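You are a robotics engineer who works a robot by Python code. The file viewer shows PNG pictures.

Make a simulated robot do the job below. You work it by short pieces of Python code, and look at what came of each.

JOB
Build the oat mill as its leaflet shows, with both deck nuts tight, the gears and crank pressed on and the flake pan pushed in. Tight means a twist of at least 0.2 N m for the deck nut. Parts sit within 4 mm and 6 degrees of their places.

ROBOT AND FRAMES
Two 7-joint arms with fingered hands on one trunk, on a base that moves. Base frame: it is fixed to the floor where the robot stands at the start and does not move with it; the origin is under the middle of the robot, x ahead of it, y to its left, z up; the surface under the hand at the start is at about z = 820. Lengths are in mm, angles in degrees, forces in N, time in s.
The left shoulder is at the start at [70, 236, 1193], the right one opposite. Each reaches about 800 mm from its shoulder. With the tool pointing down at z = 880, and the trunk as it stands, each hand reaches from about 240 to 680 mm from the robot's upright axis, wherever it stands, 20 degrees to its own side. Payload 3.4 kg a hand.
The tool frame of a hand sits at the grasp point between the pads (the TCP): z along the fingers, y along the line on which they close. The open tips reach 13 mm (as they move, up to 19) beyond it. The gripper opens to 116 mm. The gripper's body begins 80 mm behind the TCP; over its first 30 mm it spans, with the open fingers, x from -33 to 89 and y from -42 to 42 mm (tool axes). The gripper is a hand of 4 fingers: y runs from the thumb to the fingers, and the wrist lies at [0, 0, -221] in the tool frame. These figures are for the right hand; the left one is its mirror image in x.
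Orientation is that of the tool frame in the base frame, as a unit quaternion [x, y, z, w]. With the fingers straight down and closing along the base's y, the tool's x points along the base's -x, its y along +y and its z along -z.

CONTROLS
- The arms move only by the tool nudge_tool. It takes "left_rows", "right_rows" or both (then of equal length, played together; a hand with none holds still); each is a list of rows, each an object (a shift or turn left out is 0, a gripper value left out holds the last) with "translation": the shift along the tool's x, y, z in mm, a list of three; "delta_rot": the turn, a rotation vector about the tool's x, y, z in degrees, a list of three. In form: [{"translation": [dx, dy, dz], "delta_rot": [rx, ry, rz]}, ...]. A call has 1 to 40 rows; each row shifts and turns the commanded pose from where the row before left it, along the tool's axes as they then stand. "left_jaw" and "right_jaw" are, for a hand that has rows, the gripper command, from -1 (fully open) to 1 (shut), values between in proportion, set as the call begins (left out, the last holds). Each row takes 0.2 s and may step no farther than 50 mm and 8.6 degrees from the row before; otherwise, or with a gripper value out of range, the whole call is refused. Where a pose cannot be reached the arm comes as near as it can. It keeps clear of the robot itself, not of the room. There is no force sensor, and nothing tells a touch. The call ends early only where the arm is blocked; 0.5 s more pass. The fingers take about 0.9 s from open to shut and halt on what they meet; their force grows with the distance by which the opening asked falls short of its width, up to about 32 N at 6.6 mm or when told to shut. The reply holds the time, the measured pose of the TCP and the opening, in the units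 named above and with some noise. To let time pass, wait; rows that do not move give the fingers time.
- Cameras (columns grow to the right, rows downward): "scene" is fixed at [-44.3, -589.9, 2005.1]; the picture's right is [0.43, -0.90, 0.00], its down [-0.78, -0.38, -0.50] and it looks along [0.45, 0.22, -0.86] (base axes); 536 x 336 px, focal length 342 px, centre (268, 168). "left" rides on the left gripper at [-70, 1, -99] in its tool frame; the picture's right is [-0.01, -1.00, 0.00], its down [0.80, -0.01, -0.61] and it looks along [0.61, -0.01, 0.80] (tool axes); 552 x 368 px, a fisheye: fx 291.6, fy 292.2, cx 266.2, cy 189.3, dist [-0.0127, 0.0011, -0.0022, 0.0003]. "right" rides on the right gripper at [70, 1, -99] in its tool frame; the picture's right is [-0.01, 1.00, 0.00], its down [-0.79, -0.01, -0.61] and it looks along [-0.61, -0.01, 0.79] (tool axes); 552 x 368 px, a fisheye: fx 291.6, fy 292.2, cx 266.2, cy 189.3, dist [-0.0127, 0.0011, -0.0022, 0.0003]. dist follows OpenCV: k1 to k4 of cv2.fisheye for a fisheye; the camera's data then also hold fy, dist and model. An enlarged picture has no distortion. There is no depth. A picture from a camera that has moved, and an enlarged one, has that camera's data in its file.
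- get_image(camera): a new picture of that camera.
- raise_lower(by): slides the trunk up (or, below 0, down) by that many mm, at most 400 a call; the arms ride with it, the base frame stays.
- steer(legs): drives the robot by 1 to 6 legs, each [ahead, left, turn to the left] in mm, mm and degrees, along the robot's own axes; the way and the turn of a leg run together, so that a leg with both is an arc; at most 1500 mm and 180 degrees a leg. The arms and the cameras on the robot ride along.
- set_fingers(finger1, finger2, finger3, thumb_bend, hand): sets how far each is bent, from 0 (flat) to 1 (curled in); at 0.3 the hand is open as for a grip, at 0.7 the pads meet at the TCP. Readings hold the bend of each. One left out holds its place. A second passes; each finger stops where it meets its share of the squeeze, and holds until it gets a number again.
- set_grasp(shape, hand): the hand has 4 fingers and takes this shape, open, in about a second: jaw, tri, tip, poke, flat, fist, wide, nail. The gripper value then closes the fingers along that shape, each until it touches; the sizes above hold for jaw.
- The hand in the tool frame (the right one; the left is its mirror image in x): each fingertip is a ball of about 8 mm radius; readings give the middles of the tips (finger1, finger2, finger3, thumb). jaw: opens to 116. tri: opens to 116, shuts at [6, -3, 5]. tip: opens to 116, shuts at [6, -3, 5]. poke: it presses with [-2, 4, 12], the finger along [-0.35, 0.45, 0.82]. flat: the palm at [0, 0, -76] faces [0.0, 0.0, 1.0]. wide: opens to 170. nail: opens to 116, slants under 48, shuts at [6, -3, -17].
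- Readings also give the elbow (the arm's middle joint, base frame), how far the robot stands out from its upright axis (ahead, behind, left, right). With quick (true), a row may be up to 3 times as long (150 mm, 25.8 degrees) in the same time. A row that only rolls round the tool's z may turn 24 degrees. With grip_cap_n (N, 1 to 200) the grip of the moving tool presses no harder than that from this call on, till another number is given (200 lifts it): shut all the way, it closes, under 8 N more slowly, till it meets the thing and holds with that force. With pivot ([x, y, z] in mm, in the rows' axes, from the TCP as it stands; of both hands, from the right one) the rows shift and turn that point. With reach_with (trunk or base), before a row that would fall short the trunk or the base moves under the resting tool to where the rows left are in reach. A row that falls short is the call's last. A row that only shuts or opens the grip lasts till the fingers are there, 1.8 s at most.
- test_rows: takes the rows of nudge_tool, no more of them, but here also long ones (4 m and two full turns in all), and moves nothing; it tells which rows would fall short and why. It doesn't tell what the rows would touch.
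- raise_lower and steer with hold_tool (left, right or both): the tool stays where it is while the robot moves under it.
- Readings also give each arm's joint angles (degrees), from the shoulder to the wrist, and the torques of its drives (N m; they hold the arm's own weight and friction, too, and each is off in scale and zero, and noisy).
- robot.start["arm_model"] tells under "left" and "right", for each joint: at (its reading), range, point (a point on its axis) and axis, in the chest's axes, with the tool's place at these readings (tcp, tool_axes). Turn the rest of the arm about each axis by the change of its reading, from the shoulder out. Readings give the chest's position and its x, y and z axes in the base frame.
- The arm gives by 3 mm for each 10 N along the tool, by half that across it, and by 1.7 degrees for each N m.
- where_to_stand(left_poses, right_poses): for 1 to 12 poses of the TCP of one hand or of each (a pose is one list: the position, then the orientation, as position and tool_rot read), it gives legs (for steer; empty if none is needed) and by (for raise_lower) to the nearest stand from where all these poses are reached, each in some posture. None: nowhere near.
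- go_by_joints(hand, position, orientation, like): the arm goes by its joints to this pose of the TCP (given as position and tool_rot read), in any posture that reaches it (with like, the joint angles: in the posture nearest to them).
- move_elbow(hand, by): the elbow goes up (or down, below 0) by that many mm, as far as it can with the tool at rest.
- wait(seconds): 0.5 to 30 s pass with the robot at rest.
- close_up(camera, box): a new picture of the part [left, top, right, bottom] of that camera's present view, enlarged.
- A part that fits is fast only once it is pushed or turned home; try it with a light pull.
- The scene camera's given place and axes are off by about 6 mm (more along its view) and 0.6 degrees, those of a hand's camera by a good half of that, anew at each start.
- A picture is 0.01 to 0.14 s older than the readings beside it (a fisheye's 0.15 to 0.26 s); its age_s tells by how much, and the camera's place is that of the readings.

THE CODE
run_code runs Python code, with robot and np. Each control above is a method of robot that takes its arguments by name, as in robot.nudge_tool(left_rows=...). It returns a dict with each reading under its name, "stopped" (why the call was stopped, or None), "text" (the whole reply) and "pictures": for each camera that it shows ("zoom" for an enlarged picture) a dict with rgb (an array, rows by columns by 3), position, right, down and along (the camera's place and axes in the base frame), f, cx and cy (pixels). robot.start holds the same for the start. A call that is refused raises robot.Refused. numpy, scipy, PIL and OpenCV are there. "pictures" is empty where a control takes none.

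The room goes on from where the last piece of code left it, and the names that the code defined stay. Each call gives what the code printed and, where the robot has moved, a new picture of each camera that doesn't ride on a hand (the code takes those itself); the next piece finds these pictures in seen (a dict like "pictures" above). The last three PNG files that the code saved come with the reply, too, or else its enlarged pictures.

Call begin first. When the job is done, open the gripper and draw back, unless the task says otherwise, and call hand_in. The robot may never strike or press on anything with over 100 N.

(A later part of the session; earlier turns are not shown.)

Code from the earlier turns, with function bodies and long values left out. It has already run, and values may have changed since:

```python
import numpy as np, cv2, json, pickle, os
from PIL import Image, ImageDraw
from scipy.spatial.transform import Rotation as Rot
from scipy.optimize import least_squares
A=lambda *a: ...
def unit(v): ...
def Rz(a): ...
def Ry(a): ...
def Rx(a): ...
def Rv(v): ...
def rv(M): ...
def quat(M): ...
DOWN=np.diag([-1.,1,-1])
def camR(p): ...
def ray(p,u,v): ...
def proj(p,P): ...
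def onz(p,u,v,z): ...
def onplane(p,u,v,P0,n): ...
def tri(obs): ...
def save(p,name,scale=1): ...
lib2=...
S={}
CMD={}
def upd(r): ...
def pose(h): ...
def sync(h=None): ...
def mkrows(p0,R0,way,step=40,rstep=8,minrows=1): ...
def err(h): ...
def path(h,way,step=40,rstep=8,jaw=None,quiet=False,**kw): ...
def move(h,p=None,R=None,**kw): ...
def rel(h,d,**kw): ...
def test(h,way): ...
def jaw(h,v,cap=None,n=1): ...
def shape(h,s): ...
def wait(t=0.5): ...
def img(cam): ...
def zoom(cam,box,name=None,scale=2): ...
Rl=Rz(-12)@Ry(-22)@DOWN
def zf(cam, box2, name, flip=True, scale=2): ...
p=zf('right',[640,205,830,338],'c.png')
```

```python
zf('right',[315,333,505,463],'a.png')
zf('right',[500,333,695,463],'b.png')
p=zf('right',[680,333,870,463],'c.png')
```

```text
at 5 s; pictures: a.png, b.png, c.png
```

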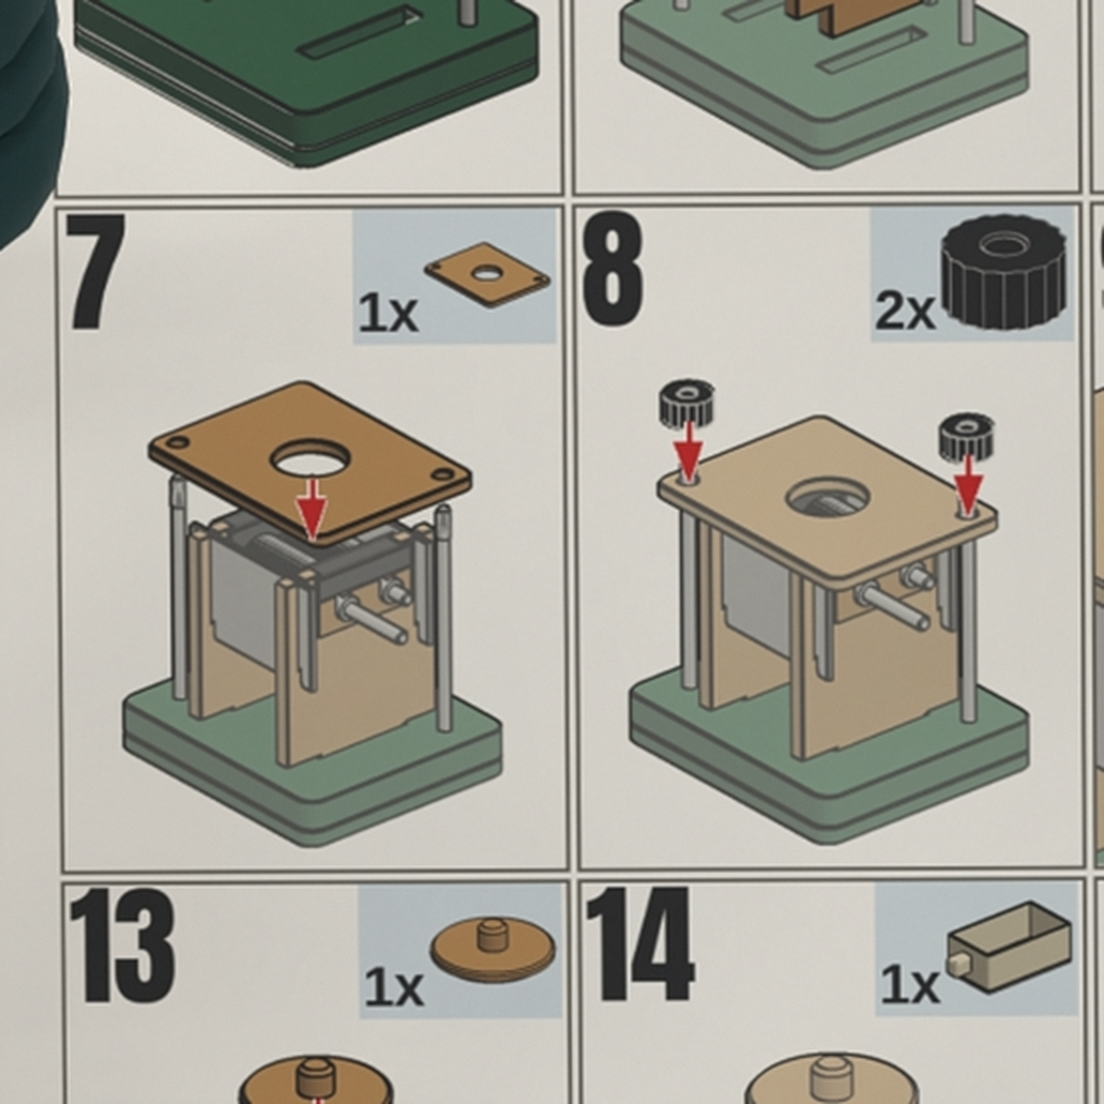

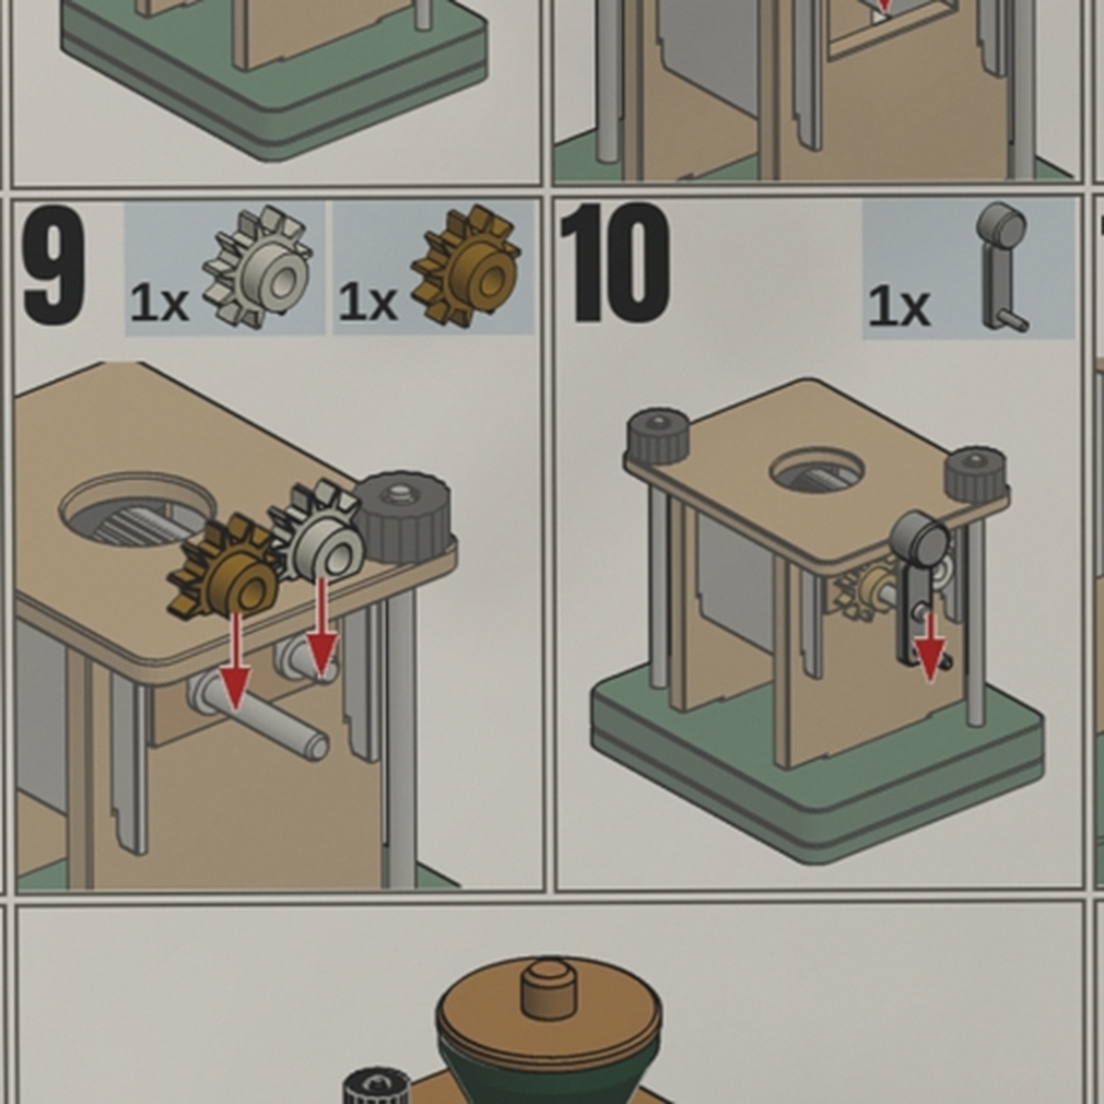

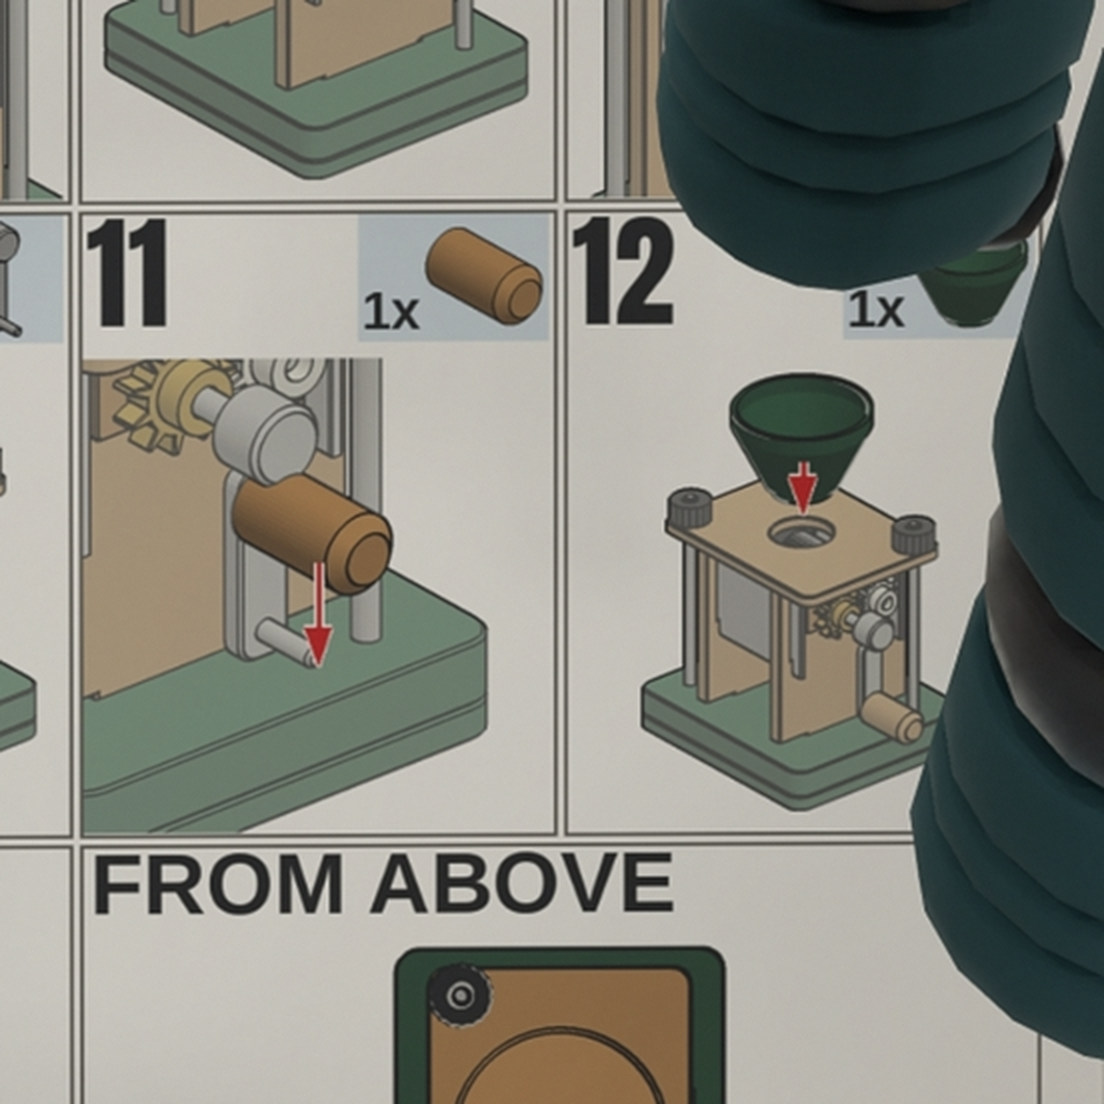

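```python
zf('right',[320,455,510,585],'a.png')
zf('right',[500,455,695,585],'b.png')
p=zf('right',[680,450,870,580],'c.png')
```

```text
at 5 s; pictures: a.png, b.png, c.png
```

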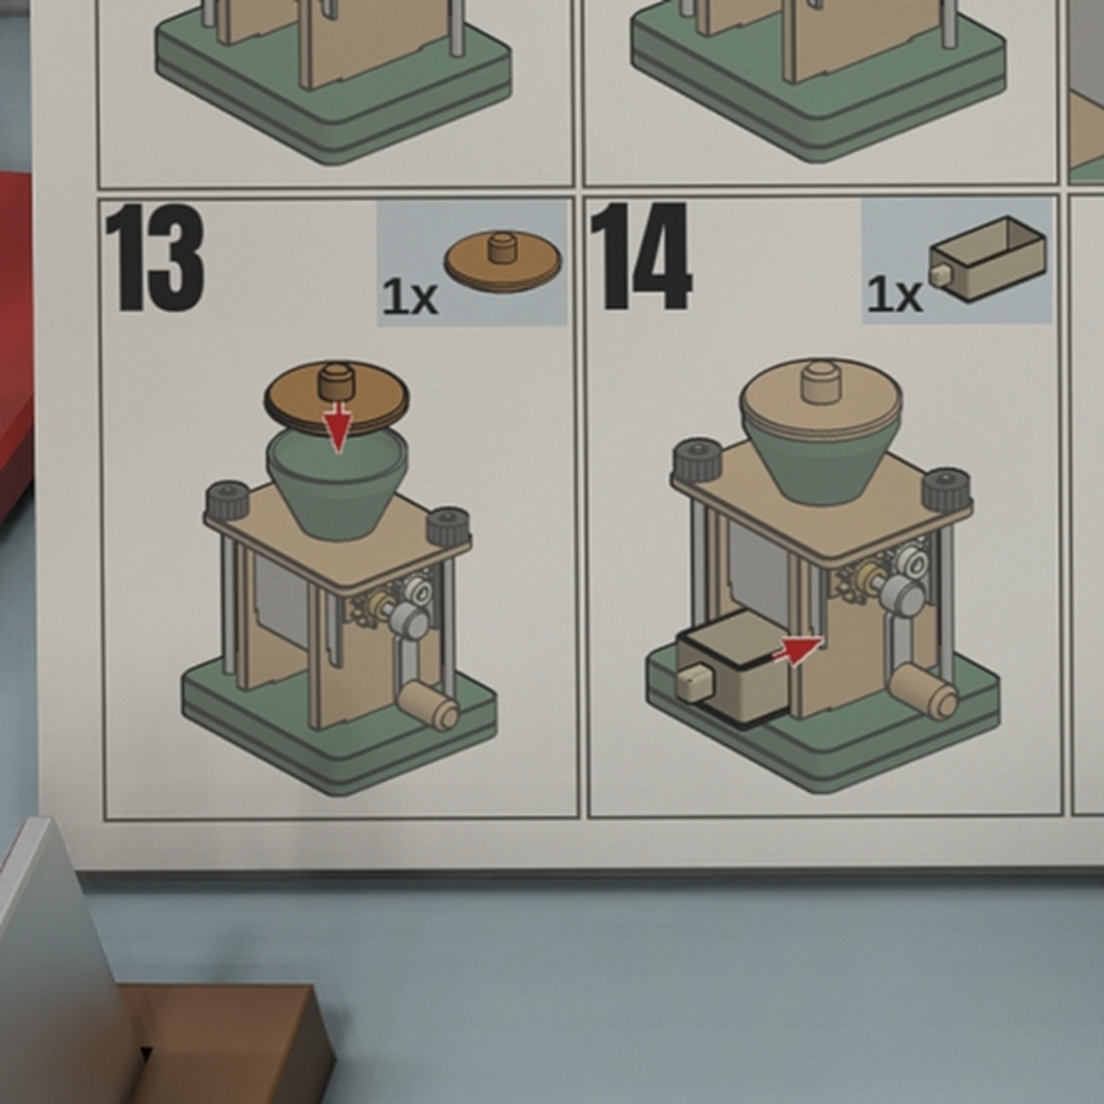

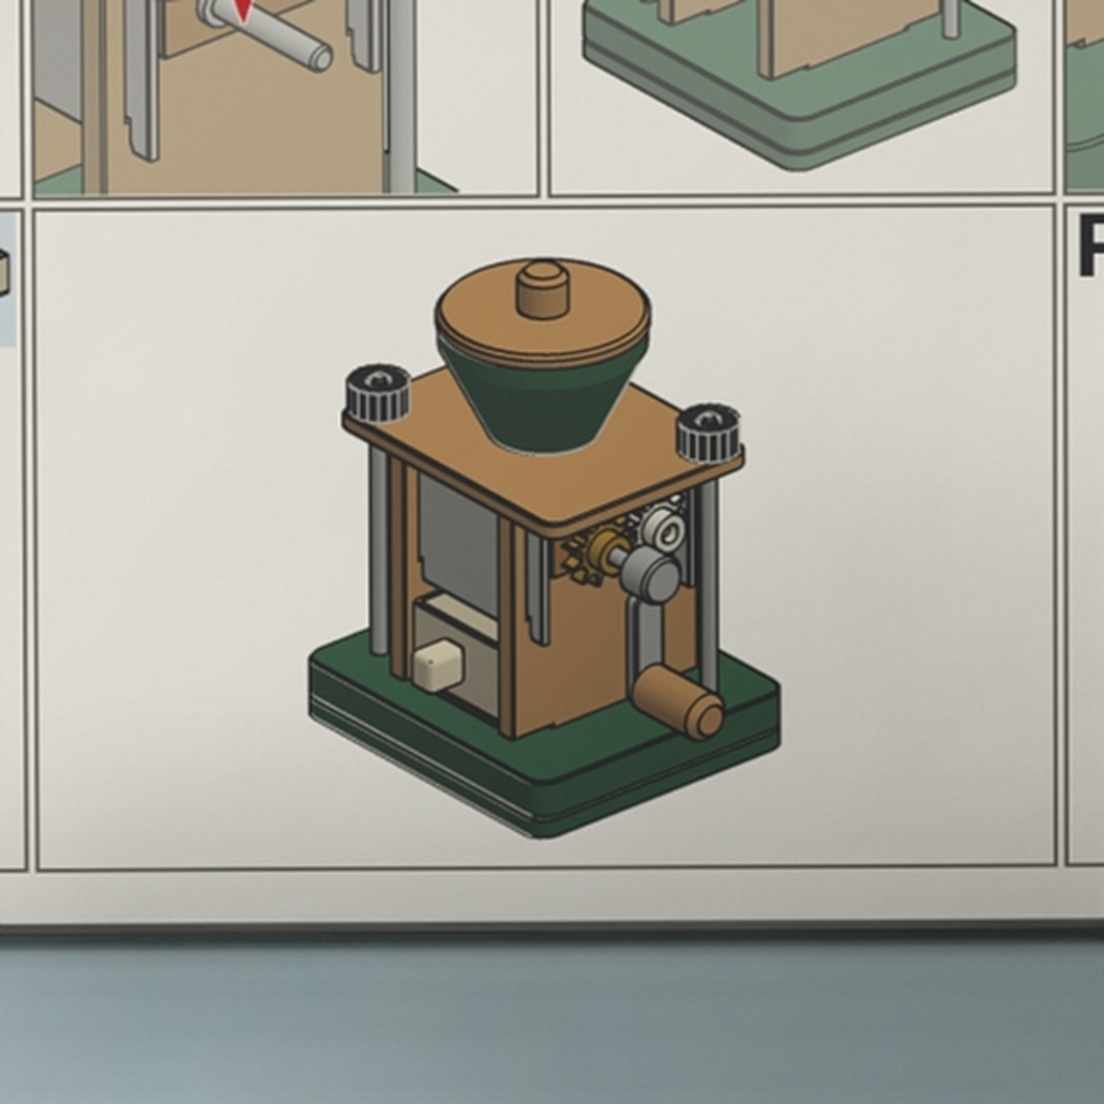

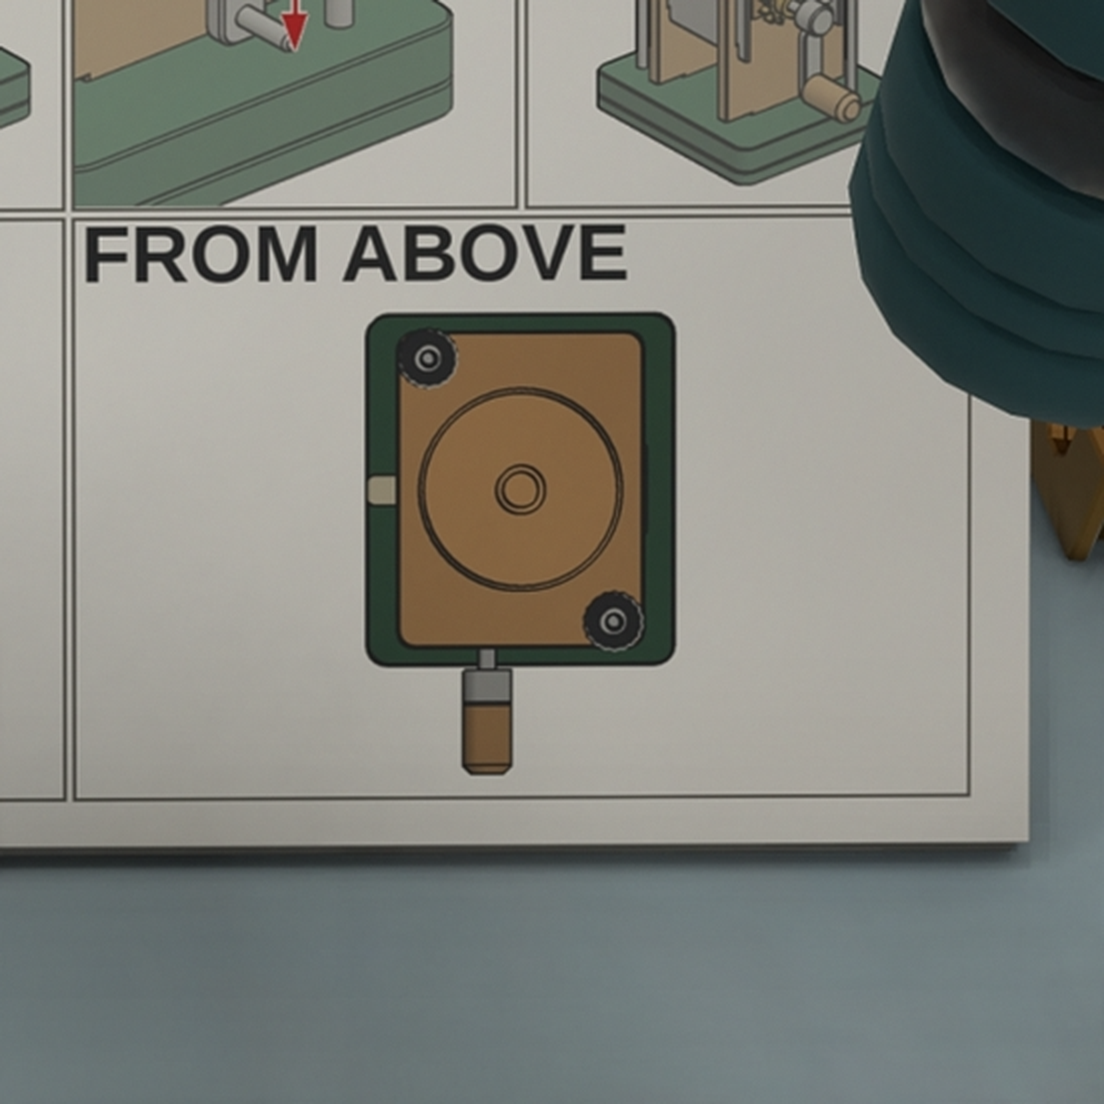

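```python
rel('right',[-15,-90,0])
p=img('right'); Image.fromarray(p['rgb'][::-1,::-1]).resize((1104,736),Image.LANCZOS).save('a.png')
zf('right',[620,205,800,338],'b.png')
print(test('left',[([200,330,1200],Rz(60)@DOWN)]))
print(test('left',[([200,330,1200],Rz(-60)@DOWN)]))
print(S['left_joint angles'])
```

```text
right at [ 543.8 -636.6 1110. ] err [-1.2 -1.6  0. ] rot [ 0.2  -0.05  0.11] gap 116.0
left hand would fall short: row 9, 10 (row 9: joint 1, 6 at its end (1 is at the shoulder); short by 27.0 mm and 4.0 degrees; another posture of the arm reaches the last pose; with reach_with the robot looks for a place from which the rows are in reach)
left fingertips at the last pose, as now bent (base frame): [[151.0, 380.0, 1195.0], [132.0, 347.0, 1194.0], [247.0, 281.0, 1195.0], [266.0, 314.0, 1195.0]]
left hand would fall short: row 9, 10 (row 9: joint 1, 6 at its end (1 is at the shoulder); short by 27.0 mm and 4.0 degrees; another posture of the arm reaches the last pose; with reach_with the robot looks for a place from which the rows are in reach)
left fingertips at the last pose, as now bent (base frame): [[265.0, 347.0, 1195.0], [246.0, 380.0, 1195.0], [132.0, 314.0, 1195.0], [151.0, 281.0, 1195.0]]
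[109.8, 3.9, -75.6, 91.5, -69.2, 104.4, 2.7]
at 6 s; pictures: scene, a.png, b.png
```

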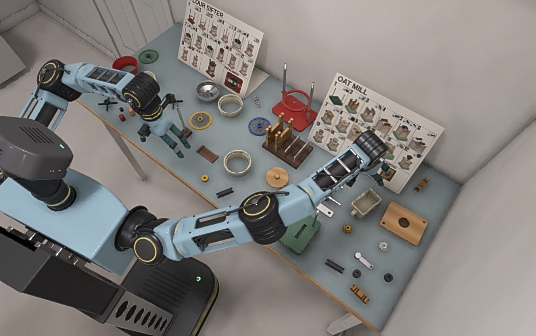

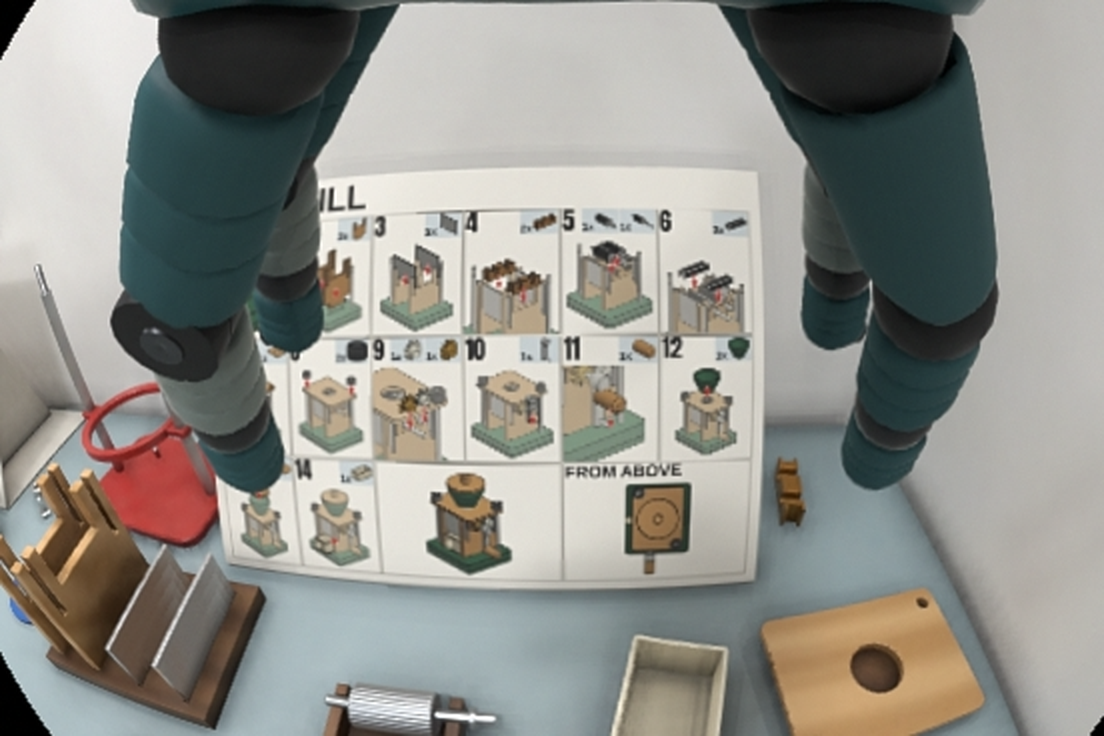

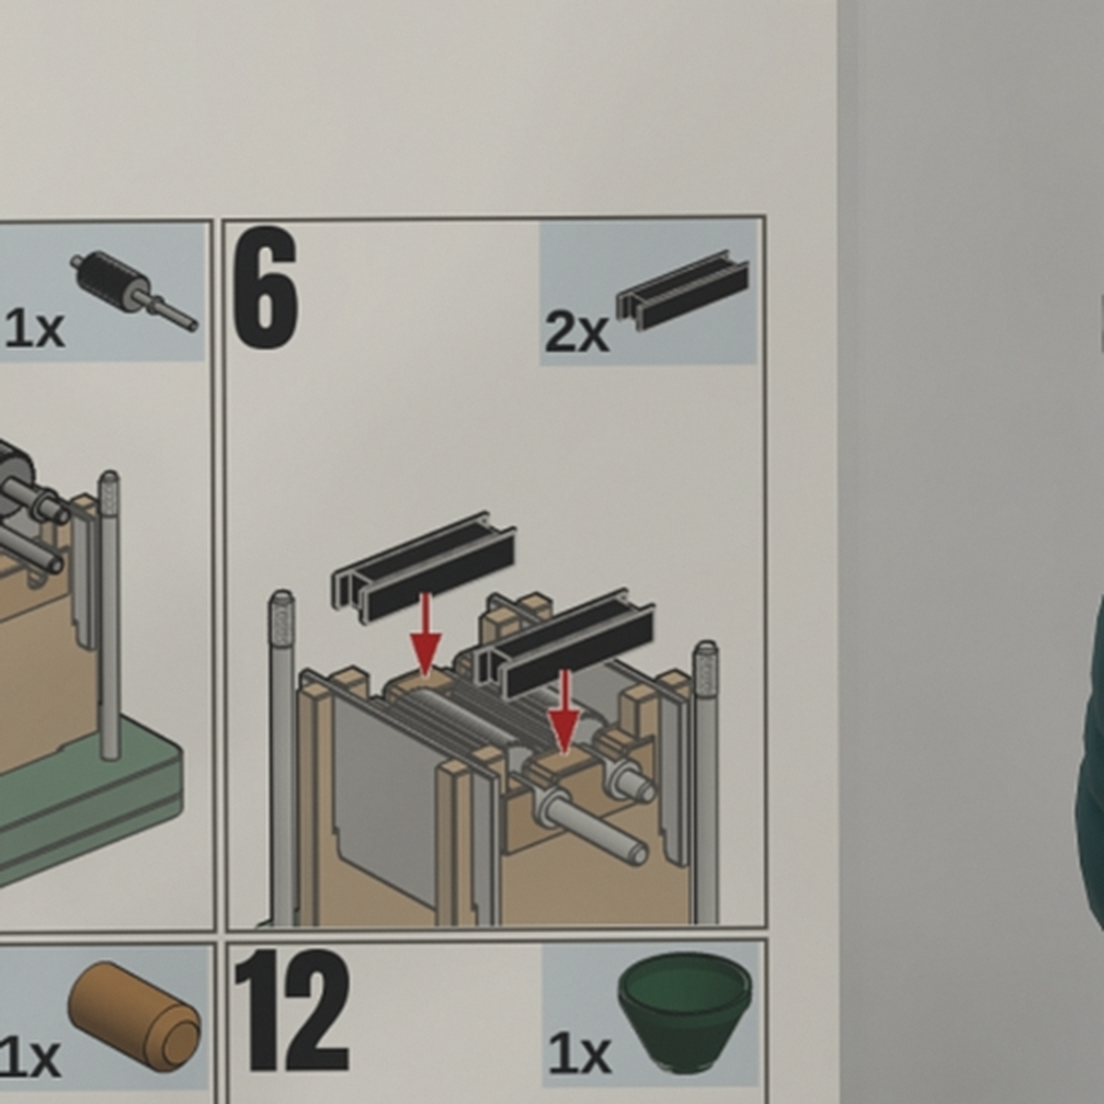

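```python
lib3 = r'''
AM=robot.start['arm_model']
def chest():
    return np.array(S['chest position'],float),np.array(S['chest axes'],float).T
def fk(h,q,ch=None):
    m=AM[h]; R=np.eye(3); t=np.zeros(3); pts=[]; axs=[]
    for i in range(7):
        a=unit(m['axis'][i]); c=np.array(m['point'][i],float)
        pts.append(R@c+t); axs.append(R@a)
        Ri=Rv(a*(q[i]-m['at'][i])); ti=c-Ri@c
        t=R@ti+t; R=R@Ri
    p=R@np.array(m['tcp'])+t; Rt=R@np.array(m['tool_axes']).T
    cp,cR=ch if ch is not None else chest()
    return cp+cR@p,cR@Rt,np.array([cp+cR@x for x in pts]),np.array([cR@x for x in axs])
def ik(h,p,R,q0,ch=None,w=0.02):
    rg=np.array(AM[h]['range'],float); q0=np.clip(np.array(q0,float),rg[:,0]+1.1,rg[:,1]-1.1)
    def f(q):
        pp,RR,_,_=fk(h,q,ch); return np.r_[pp-p,3*rv(RR@R.T),w*(q-q0)]
    s=least_squares(f,q0,bounds=(rg[:,0]+1,rg[:,1]-1))
    return s.x,np.linalg.norm(s.fun[:6])
def gj(h,p,R,like=None):
    kw={} if like is None else dict(like=[float(x) for x in like])
    upd(robot.go_by_joints(hand=h,position=[float(x) for x in p],orientation=quat(R),**kw))
    CMD[h]=(np.array(p,float),R)
    print(h,'at',pose(h)[0],'err',*err(h),'q',S[h+'_joint angles'],'elbow',S[h+'_elbow'])
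'''
open('lib3.py','w').write(lib3); exec(lib3)
print(fk('right',S['right_joint angles'])[:3],pose('right'))
rng=np.random.default_rng(0)
for i in range(12):
    rg=np.array(AM['left']['range']); q,e=ik('left',A(400,330,1150),Rz(180)@DOWN,rng.uniform(rg[:,0],rg[:,1]))
    if e<1: print(q,fk('left',q)[2][3])
```

```text
(array([ 542.15, -634.14, 1112.06]), array([[-0.91,  0.2 ,  0.37],
       [ 0.19,  0.98, -0.08],
       [-0.38,  0.  , -0.93]]), array([[  70.3 , -169.4 , 1191.79],
       [  70.29, -236.3 , 1191.76],
       [ 102.18, -305.29, 1222.53],
       [ 202.53, -458.66, 1284.79],
       [ 276.96, -524.36, 1304.93],
       [ 460.66, -617.61, 1317.36],
       [ 480.88, -621.68, 1266.37]])) (array([ 543.8, -636.6, 1110. ]), array([[-0.91,  0.21,  0.37],
       [ 0.19,  0.98, -0.07],
       [-0.37,  0.  , -0.93]]))
[ 164.69   61.14 -146.    107.77  -58.43   95.68  121.79] [ 131.84  467.63 1326.54]
[ 164.72  -21.37  146.    107.81 -152.61  -72.79 -129.49] [ 162.    151.07 1436.86]
[ 164.25  -22.    145.34  107.8  -151.84  -73.12 -130.13] [ 163.6   148.48 1435.35]
[-31.18 111.84  54.62 107.79 -65.11 103.5  126.05] [ 148.44  481.05 1288.88]
[113.74  71.51 -84.42 107.81 -73.14 114.   130.27] [ 173.37  486.21 1240.26]
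[ -4.06 133.64  14.47 107.82 133.9  -83.99 -67.2 ] [ 111.81  428.85 1383.36]
[ -1.35 146.     4.69 107.8  -35.07  76.54 104.  ] [ 104.33  386.85 1419.2 ]
[ -1.34 146.     4.69 107.8  -35.07  76.54 104.  ] [ 104.32  386.85 1419.2 ]
at 6 s; pictures: none, as the robot has not moved
```

```python
q,e=ik('left',A(430,300,1130),Rz(170)@DOWN,[113.74,71.5,-84.4,107.8,-73,110,130]); print(q,e)
gj('left',A(430,300,1130),Rz(170)@DOWN,like=q)
path('right',[([450,-560,1150],Rz(-12)@DOWN),([330,-450,1150],Rz(-12)@DOWN)])
p=img('left'); Image.fromarray(p['rgb'][::-1,::-1]).resize((1104,736),Image.LANCZOS).save('a.png')
save(img('scene'),'b.png',2)
```

```text
[110.99  64.96 -86.48 104.65 -75.08 109.28 122.51] 0.0018449521301661588
left at [ 431.5  299.9 1129.8] err [ 1.5 -0.1 -0.2] [0.   0.   0.13] q [114.1, 65.3, -90.1, 105.1, -74.1, 108.1, 122.6] elbow [196.2, 469.7, 1249.4]
right at [ 329.3 -447.5 1148.5] err [-0.7  2.5 -1.5] rot [0.   0.   0.18] gap 116.0
at 11 s; pictures: scene, a.png, b.png
```

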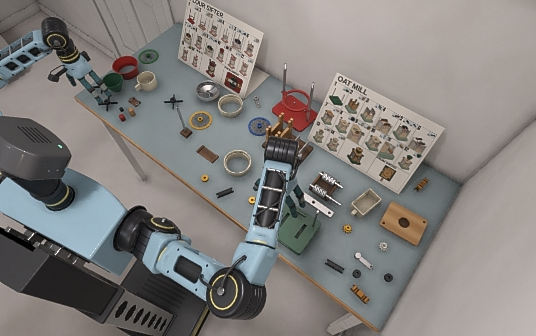

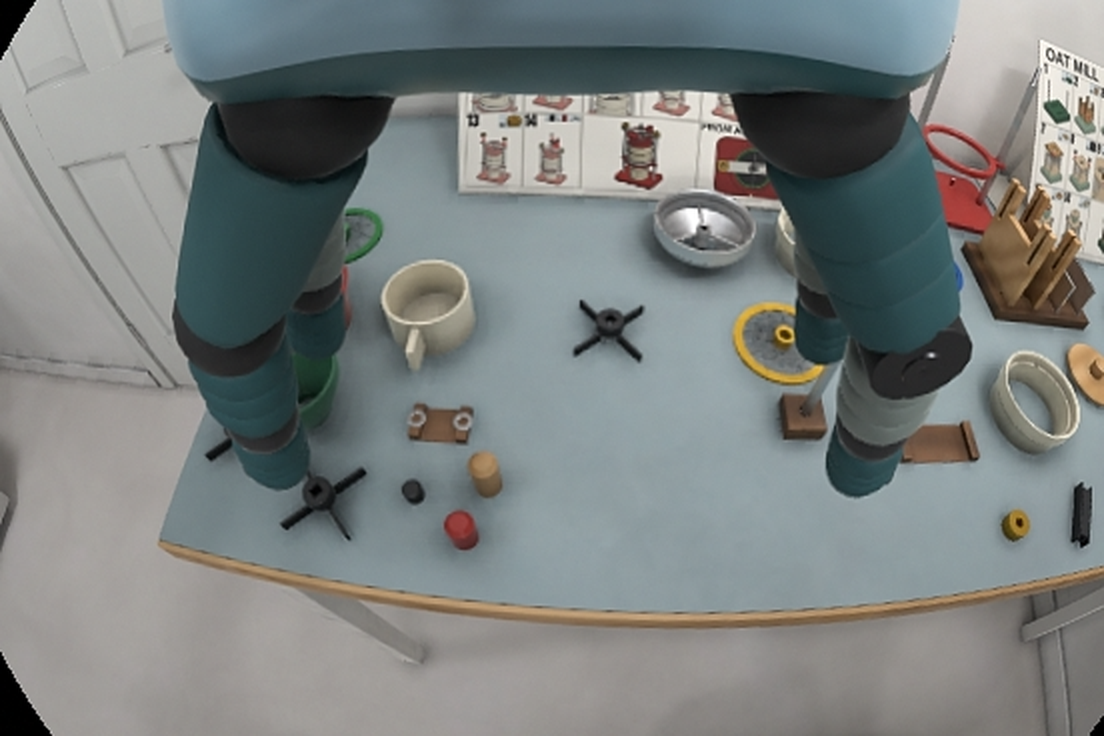

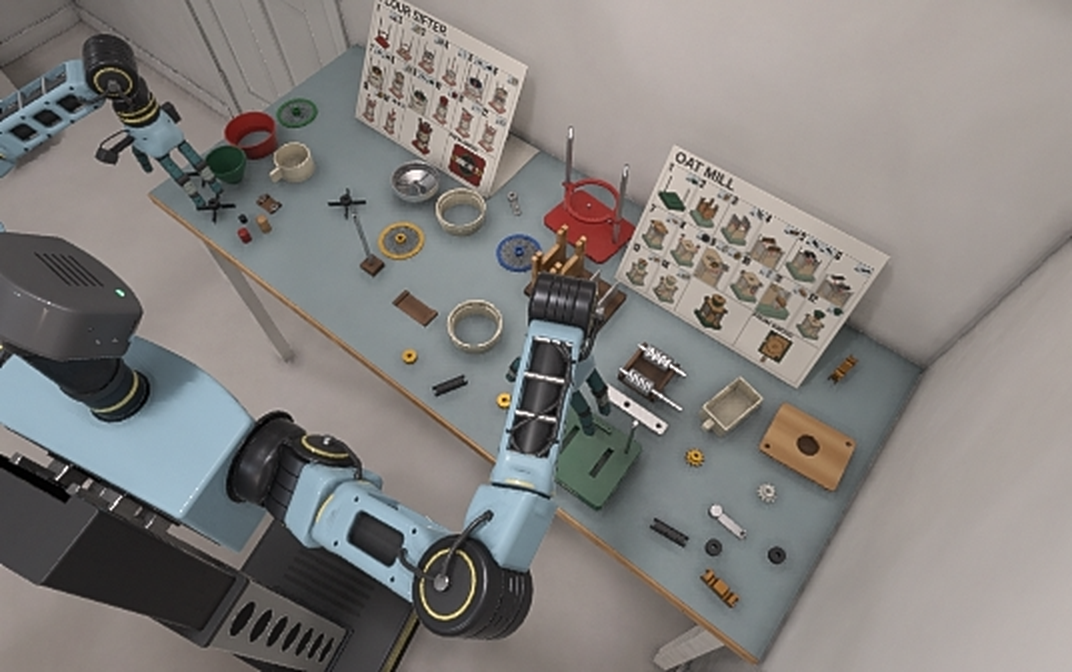

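```python
for i in range(6):
    wait(0.5); print(S['clock'],*err('right'),*err('left'),S['chest position'],S['robot x, y, heading'],S['right_tool_rot'])
np.set_printoptions(precision=5)
for i in range(3):
    p=img('right'); print(p['position'],p['right'],p['down'],p['along'])
np.set_printoptions(precision=2)
print(S['right_joint angles'],S['right_joint torques'])
```

```text
11.8 [-1.2  2.1 -1.3] [0.   0.   0.18] [ 1.5  0.  -0.3] [0.12 0.1  0.02] [2.7, 0.3, 1193.6] [-0.3, -0.7, 0.1] [0.103, 0.995, 0.0, 0.0]
12.4 [-1.2  2.1 -1.2] [0.   0.   0.18] [ 1.6  0.  -0.4] [0.12 0.1  0.02] [2.8, 0.3, 1193.6] [-0.3, -0.7, 0.1] [0.103, 0.995, 0.0, 0.0]
12.9 [-1.2  2.1 -1.2] [0.   0.   0.18] [ 1.6  0.  -0.3] [0.12 0.1  0.02] [2.8, 0.3, 1193.6] [-0.3, -0.7, 0.1] [0.103, 0.995, 0.0, 0.0]
13.4 [-1.2  2.1 -1.2] [0.   0.   0.18] [ 1.5  0.  -0.3] [0.12 0.1  0.02] [2.8, 0.3, 1193.6] [-0.3, -0.7, 0.1] [0.103, 0.995, 0.0, 0.0]
13.9 [-1.2  2.1 -1.2] [0.   0.   0.18] [ 1.5  0.  -0.3] [0.12 0.1  0.02] [2.8, 0.3, 1193.6] [-0.3, -0.7, 0.1] [0.103, 0.995, 0.0, 0.0]
14.4 [-1.2  2.1 -1.2] [0.   0.   0.18] [ 1.5  0.  -0.3] [0.12 0.1  0.02] [2.8, 0.3, 1193.6] [-0.3, -0.7, 0.1] [0.103, 0.995, 0.0, 0.0]
[ 259.4 -432.7 1248.1] [ 0.2155  0.9765 -0.0014] [ 0.7761 -0.1703  0.6072] [ 0.5927 -0.1319 -0.7946]
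[ 259.4 -432.7 1248.1] [ 0.2155  0.9765 -0.0014] [ 0.7761 -0.1703  0.6072] [ 0.5927 -0.1319 -0.7946]
[ 259.4 -432.7 1248.1] [ 0.2155  0.9765 -0.0014] [ 0.7761 -0.1703  0.6072] [ 0.5927 -0.1319 -0.7946]
[33.2, 116.0, -15.2, 110.6, 117.8, -100.3, -65.8] [2.5, 6.26, 4.77, -3.67, 0.0, -0.04, 0.14]
at 14 s; pictures: scene
```

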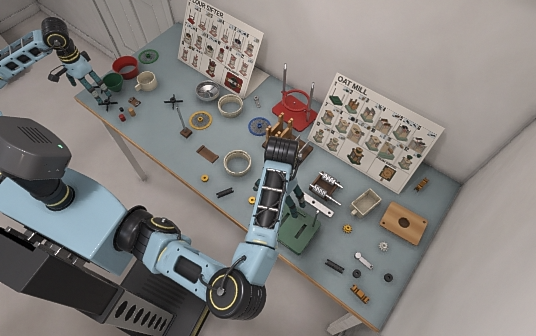

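```python
import time
lib4 = r'''
def go(h,p=None,R=None,via=(),tol=0.3,rtol=0.25,step=40,rstep=8,quiet=False,it=3,**kw):
    """free-air move, closed loop on the measured pose"""
    p=CMD[h][0] if p is None else np.array(p,float)
    way=list(via)+[(p,R)]
    Rl=CMD[h][1]; w2=[]
    for pp,RR in way:
        Rl=Rl if RR is None else RR; w2.append((pp,Rl))
    R=Rl
    sync(h)
    if not path(h,w2,step=step,rstep=rstep,quiet=True,**kw): return False
    for i in range(it):
        e,w=err(h)
        if np.linalg.norm(e)<=tol and np.linalg.norm(w)<=rtol: break
        if np.linalg.norm(e)>8 or np.linalg.norm(w)>4: print('BIG ERR',e,w,S['text'][:300]); sync(h); return False
        sync(h)
        if not path(h,[(p,R)],quiet=True): return False
    e,w=err(h)
    if not quiet: print(h,'at',pose(h)[0],'err',e,'rot',w,'gap',S[h+'_finger_gap'],'q',S[h+'_joint angles'],'elbow',S[h+'_elbow'])
    return True
def flipsave(p,name,scale=2):
    im=Image.fromarray(p['rgb'][::-1,::-1]); im.resize((int(im.width*scale),int(im.height*scale)),Image.LANCZOS).save(name)
'''
open('lib4.py','w').write(lib4); exec(lib4)
go('right',[330,-450,1150],Rz(-12)@DOWN)
t=time.time(); p=zoom('right',[176,30,376,230]); print(time.time()-t, p['f'],p['cx'],p['cy'],p['rgb'].shape); flipsave(p,'a.png')
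t=time.time(); p=zoom('right',[20,0,220,200]); print(time.time()-t, p['f'],p['cx'],p['cy'],p['rgb'].shape,p['along']); flipsave(p,'b.png')
t=time.time(); p=img('right'); print(time.time()-t); flipsave(p,'c.png')
```

```text
right at [ 330.8 -449.6 1149.4] err [ 0.8  0.4 -0.6] rot [0.13 0.1  0.18] gap 116.0 q [32.4, 115.6, -14.5, 109.8, 117.6, -100.7, -66.1] elbow [34.1, -486.2, 1303.2]
1.4873006343841553 684.1 246.0 446.6 (552, 552, 3)
1.4420607089996338 414.5 618.1 502.7 (552, 552, 3) [ 0.59 -0.13 -0.8 ]
1.5938384532928467
at 17 s; pictures: scene, a.png, b.png, c.png
```

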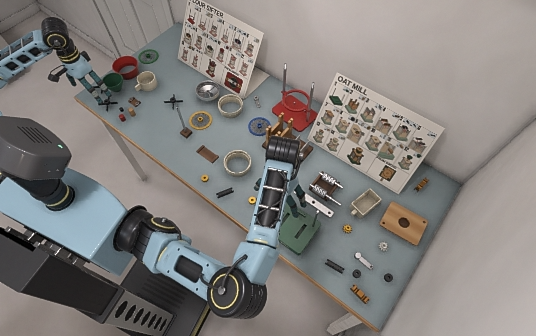

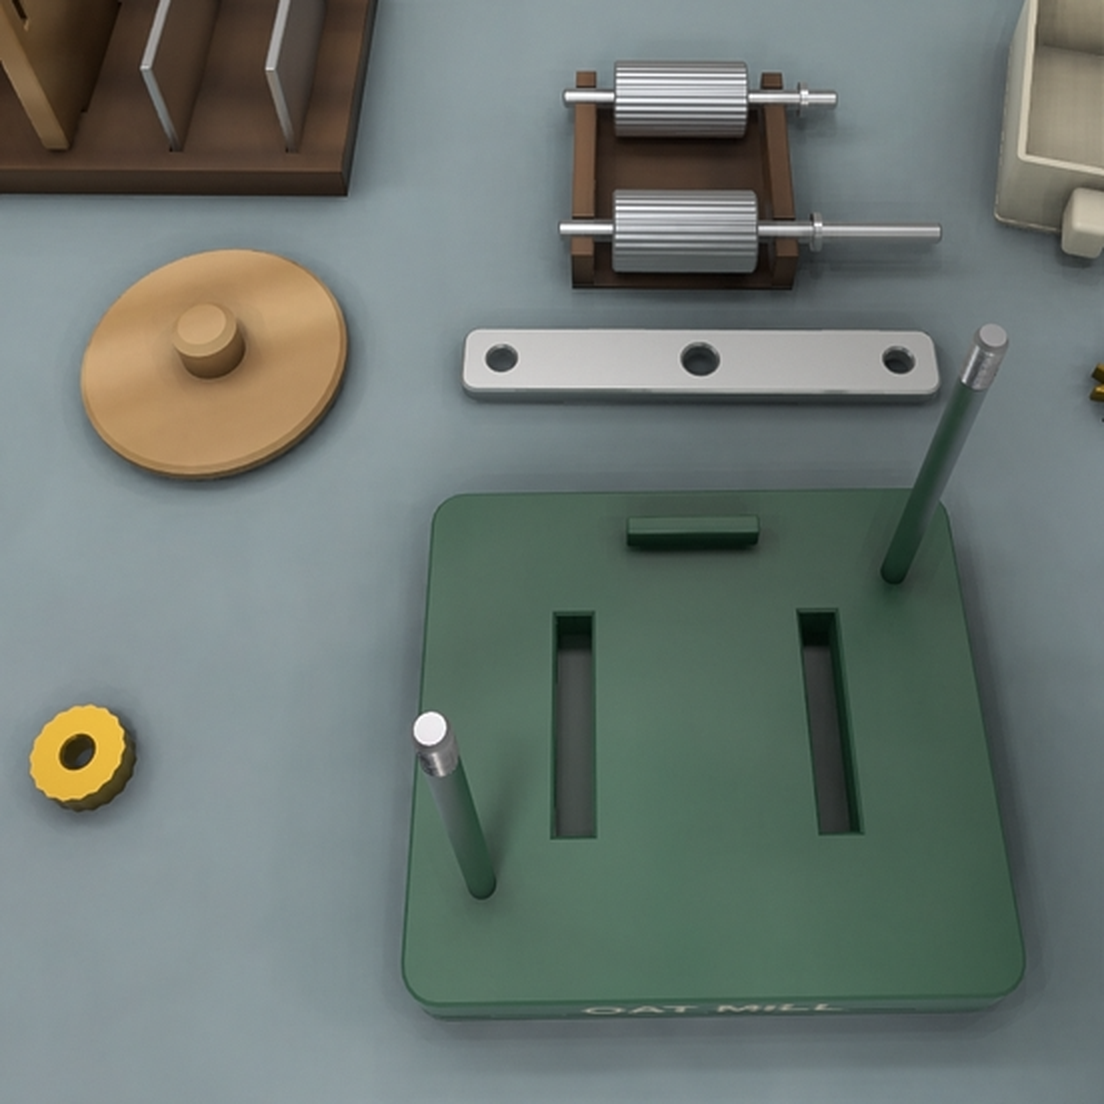

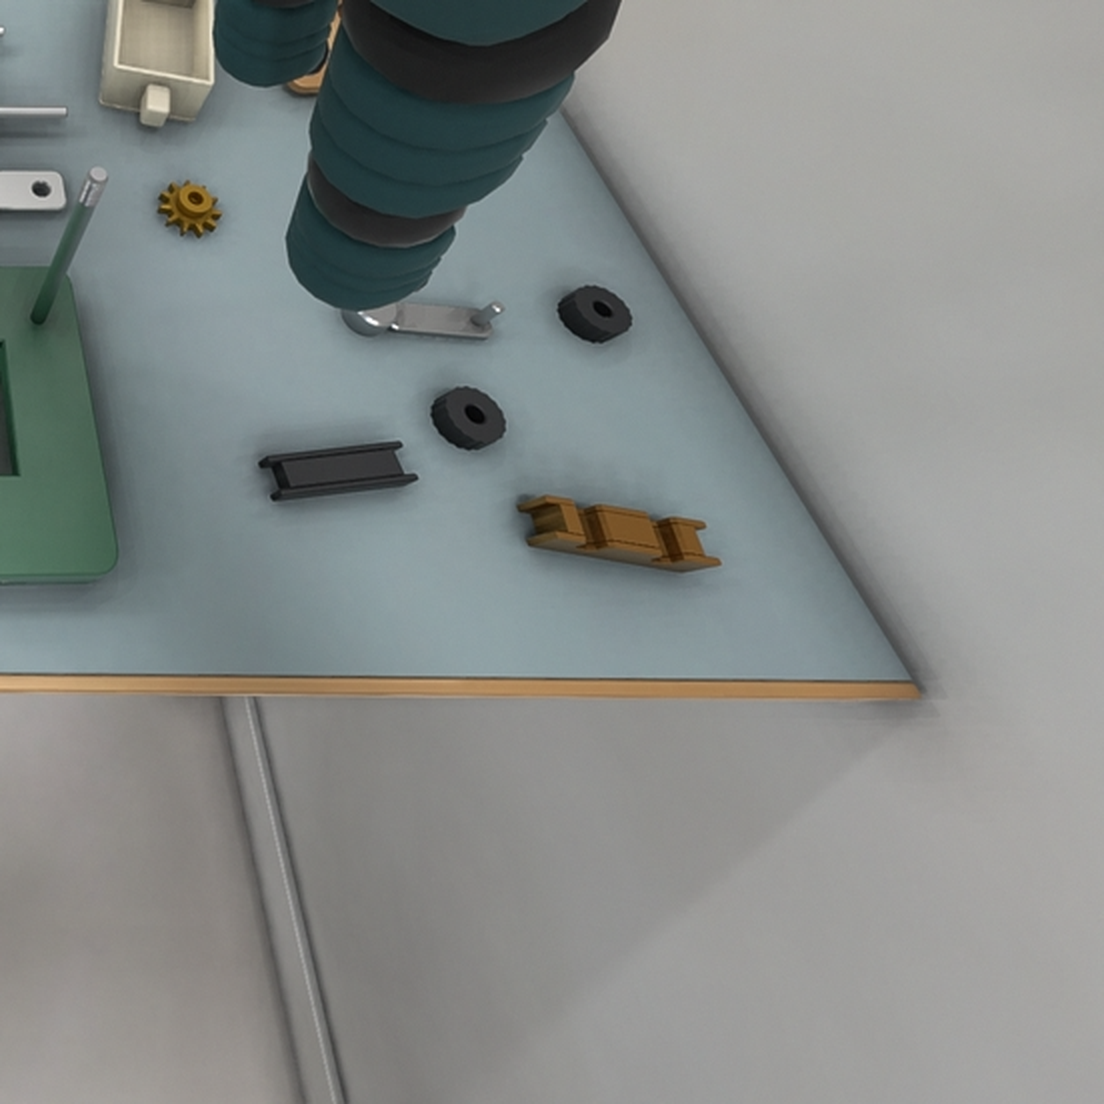

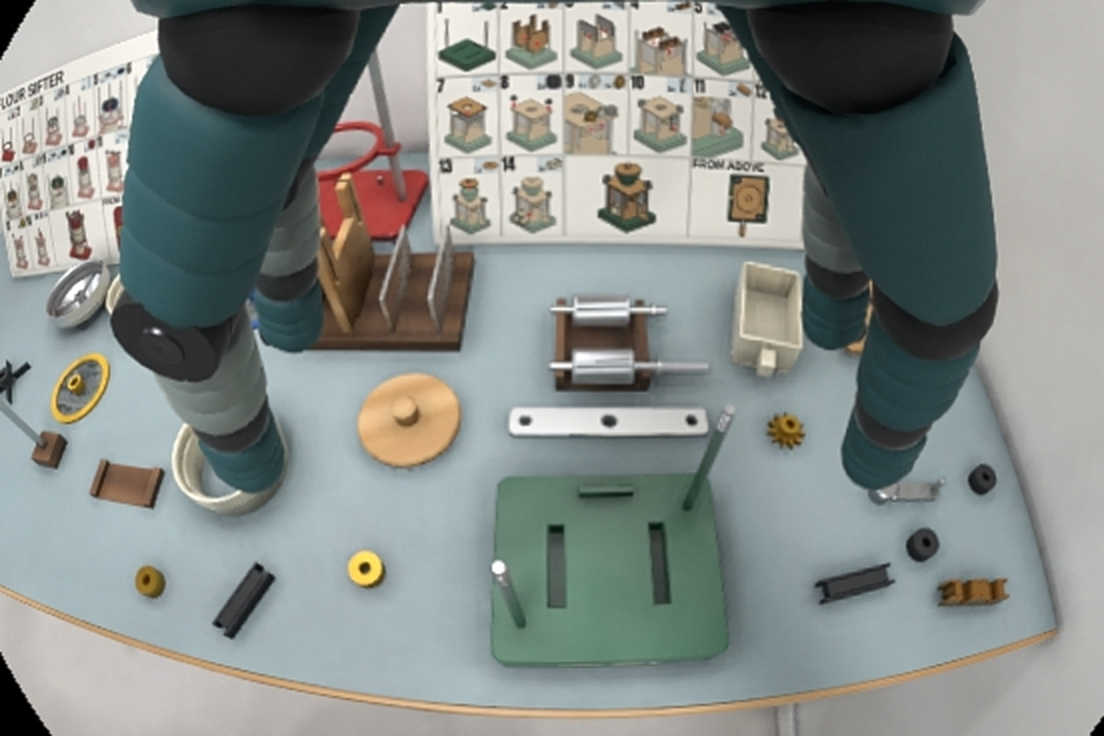

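```python
lib5 = r'''
CAL={'left':(np.zeros(3),np.eye(3)),'right':(np.zeros(3),np.eye(3)),'scene':(np.zeros(3),np.eye(3))}  # shift and turn in camera axes
FULL={}
NOM={'right':(A(70,1,-99),np.array([[-0.01,1,0],[-0.79,-0.01,-0.61],[-0.61,-0.01,0.79]]).T),
     'left':(A(-70,1,-99),np.array([[-0.01,-1,0],[0.80,-0.01,-0.61],[0.61,-0.01,0.80]]).T)}
def fix(p,cam,cal=None):
    q=dict(p)
    if 'raw' not in q: q['raw']=(np.array(p['position'],float),camR(p))
    q['cam']=cam
    dt,dR=CAL[cam] if cal is None else cal
    o,R=q['raw']; R2=R@dR
    q['position']=o+R@dt; q['right'],q['down'],q['along']=R2.T
    return q
def tag(p,cam):
    p=fix(p,cam)
    if cam!='scene': p['tool']=pose(cam)
    return p
def img(cam): return tag(robot.get_image(camera=cam)['pictures'][cam],cam)
def zoom(cam,box,name=None,scale=2):
    p=tag(robot.close_up(camera=cam,box=[int(round(x)) for x in box])['pictures']['zoom'],cam)
    if name: save(p,name,scale)
    return p
def fishcam(h,p=None,R=None):
    if h=='scene': return fix(robot.start['pictures']['scene'],'scene')
    if p is None: p,R=pose(h)
    t,M=NOM[h]; M=R@M
    return fix(dict(position=p+R@t,right=M[:,0],down=M[:,1],along=M[:,2],f=291.6,fy=292.2,cx=266.2,cy=189.3,dist=[-0.0127,0.0011,-0.0022,0.0003],model='fisheye'),h)
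def look(h,P,half,name=None,flip=None):
    c=fishcam(h); P=np.array(P,float); u,v=proj(c,P); d=np.linalg.norm(P-c['position'])
    W,H=(536,336) if h=='scene' else (552,368)
    s=min(max(c['f']*np.arctan(half/d),20),H/2-1)
    u=np.clip(u,s,W-s); v=np.clip(v,s,H-s)
    p=zoom(h,[u-s,v-s,u+s,v+s])
    if name:
        (flipsave if (h!='scene' if flip is None else flip) else save)(p,name,2)
    return p
def rectify(p,O,ex,ey,xr,yr,res):
    """image with columns along ex, rows along -ey"""
    xs=np.arange(xr[0],xr[1]+1e-6,res); ys=np.arange(yr[1],yr[0]-1e-6,-res)
    X,Y=np.meshgrid(xs,ys); P=np.array(O,float)+X.reshape(-1,1)*np.array(ex)+Y.reshape(-1,1)*np.array(ey)
    uv=proj(p,P).astype(np.float32)-PIXOFF
    im=cv2.remap(p['rgb'],uv[:,0].reshape(X.shape),uv[:,1].reshape(X.shape),cv2.INTER_CUBIC,borderValue=(0,0,0))
    return im,xs,ys
PIXOFF=np.float32(0.5)
'''
open('lib5.py','w').write(lib5); exec(lib5)
LC=A(775,-592,950)
def aim(h,campos,target,roll=0):
    t,M=NOM[h]; u,s,vt=np.linalg.svd(M); M=u@vt
    z=unit(np.array(target)-campos); x=unit(np.cross([0,0,1],z)); y=np.cross(z,x)
    Rc=np.array([x,y,z]).T@Rz(roll)@Rx(-12)
    R=Rc@M.T; return np.array(campos)-R@t,R
views=[]
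for az,el,d,roll in [(0,35,380,0),(25,35,380,0),(-22,38,380,0),(0,55,340,0),(0,30,380,35),(0,38,380,-35),(30,50,330,-30),(-15,52,330,40),(35,35,400,40),(0,45,300,-60),(5,45,320,65)]:
    cp=LC+Rz(-12-az)@A(-np.cos(np.radians(el)),0,np.sin(np.radians(el)))*d
    p,R=aim('right',cp,LC,roll); q,e=ik('right',p,R,S['right_joint angles'])
    print(az,el,d,roll,cp,p,R[:,2],round(e,2),q,fk('right',q)[2][3])
    views.append((p,R))
```

```text
0 35 380 0 [ 470.52 -527.28 1167.96] [ 577.64 -550.12 1115.93] [ 0.48 -0.1  -0.87] 0.03 [ 71.24  64.42 -37.55  68.06  64.19 -89.54 -85.46] [ 204.26 -472.96 1172.93]
25 35 380 0 [ 526.4  -404.67 1167.96] [ 613.83 -470.64 1115.93] [ 0.39 -0.29 -0.87] 0.02 [-36.35 144.67  13.07  71.76 121.57 -53.61 -44.76] [ 227.18 -386.31 1360.48]
-22 38 380 0 [ 480.11 -644.   1183.95] [ 585.15 -625.55 1126.27] [ 0.44  0.08 -0.9 ] 12.07 [ 102.38   48.16  -55.24   11.63   67.52  -85.62 -138.16] [ 262.02 -421.77 1253.17]
0 55 340 0 [ 584.25 -551.45 1228.51] [ 667.5  -569.22 1142.16] [ 0.16 -0.03 -0.99] 56.59 [ 102.66   34.45  -58.4    11.43   54.62  -83.63 -103.97] [ 300.44 -368.28 1261.38]
0 30 380 35 [ 453.1  -523.58 1140.  ] [ 560.03 -558.21 1094.52] [ 0.64  0.12 -0.76] 0.02 [ 47.23  76.46 -23.    72.92  88.26 -72.77 -63.19] [ 143.17 -497.07 1162.97]
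0 38 380 -35 [ 482.1  -529.74 1183.95] [ 586.64 -540.17 1123.42] [ 0.43 -0.34 -0.83] 0.02 [-30.21 133.45  12.32  74.8  109.21 -53.43 -99.97] [ 191.31 -427.82 1346.64]
30 50 330 -30 [ 617.36 -450.06 1202.79] [ 691.17 -503.01 1122.48] [ 0.07 -0.36 -0.93] 51.26 [-65.   146.    51.61  35.89  99.17 -74.5  -78.44] [ 294.62 -367.89 1279.33]
-15 52 330 40 [ 572.11 -602.63 1210.04] [ 658.44 -611.17 1125.33] [ 0.28  0.29 -0.91] 74.32 [ 98.47  43.47 -44.08  11.41  62.19 -81.62 -90.12] [ 277.05 -407.43 1245.95]
35 35 400 40 [ 551.54 -352.36 1179.43] [ 614.83 -439.36 1123.5 ] [ 0.58 -0.21 -0.79] 0.02 [ 65.12  56.59 -35.4   87.22  49.67 -90.37   0.8 ] [ 229.24 -453.02 1146.45]
0 45 300 -60 [ 567.5  -547.9  1162.13] [ 660.85 -549.89 1084.78] [ 0.4  -0.47 -0.79] 0.06 [ -56.56  146.     19.43   48.26  114.46  -51.54 -126.15] [ 278.77 -378.57 1299.66]
5 45 320 65 [ 558.61 -525.84 1176.27] [ 639.83 -569.85 1097.73] [ 0.6   0.23 -0.77] 4.79 [ 93.63  45.76 -46.37  11.87  78.45 -78.11 -55.39] [ 274.22 -415.21 1227.11]
at 17 s; pictures: none, as the robot has not moved
```

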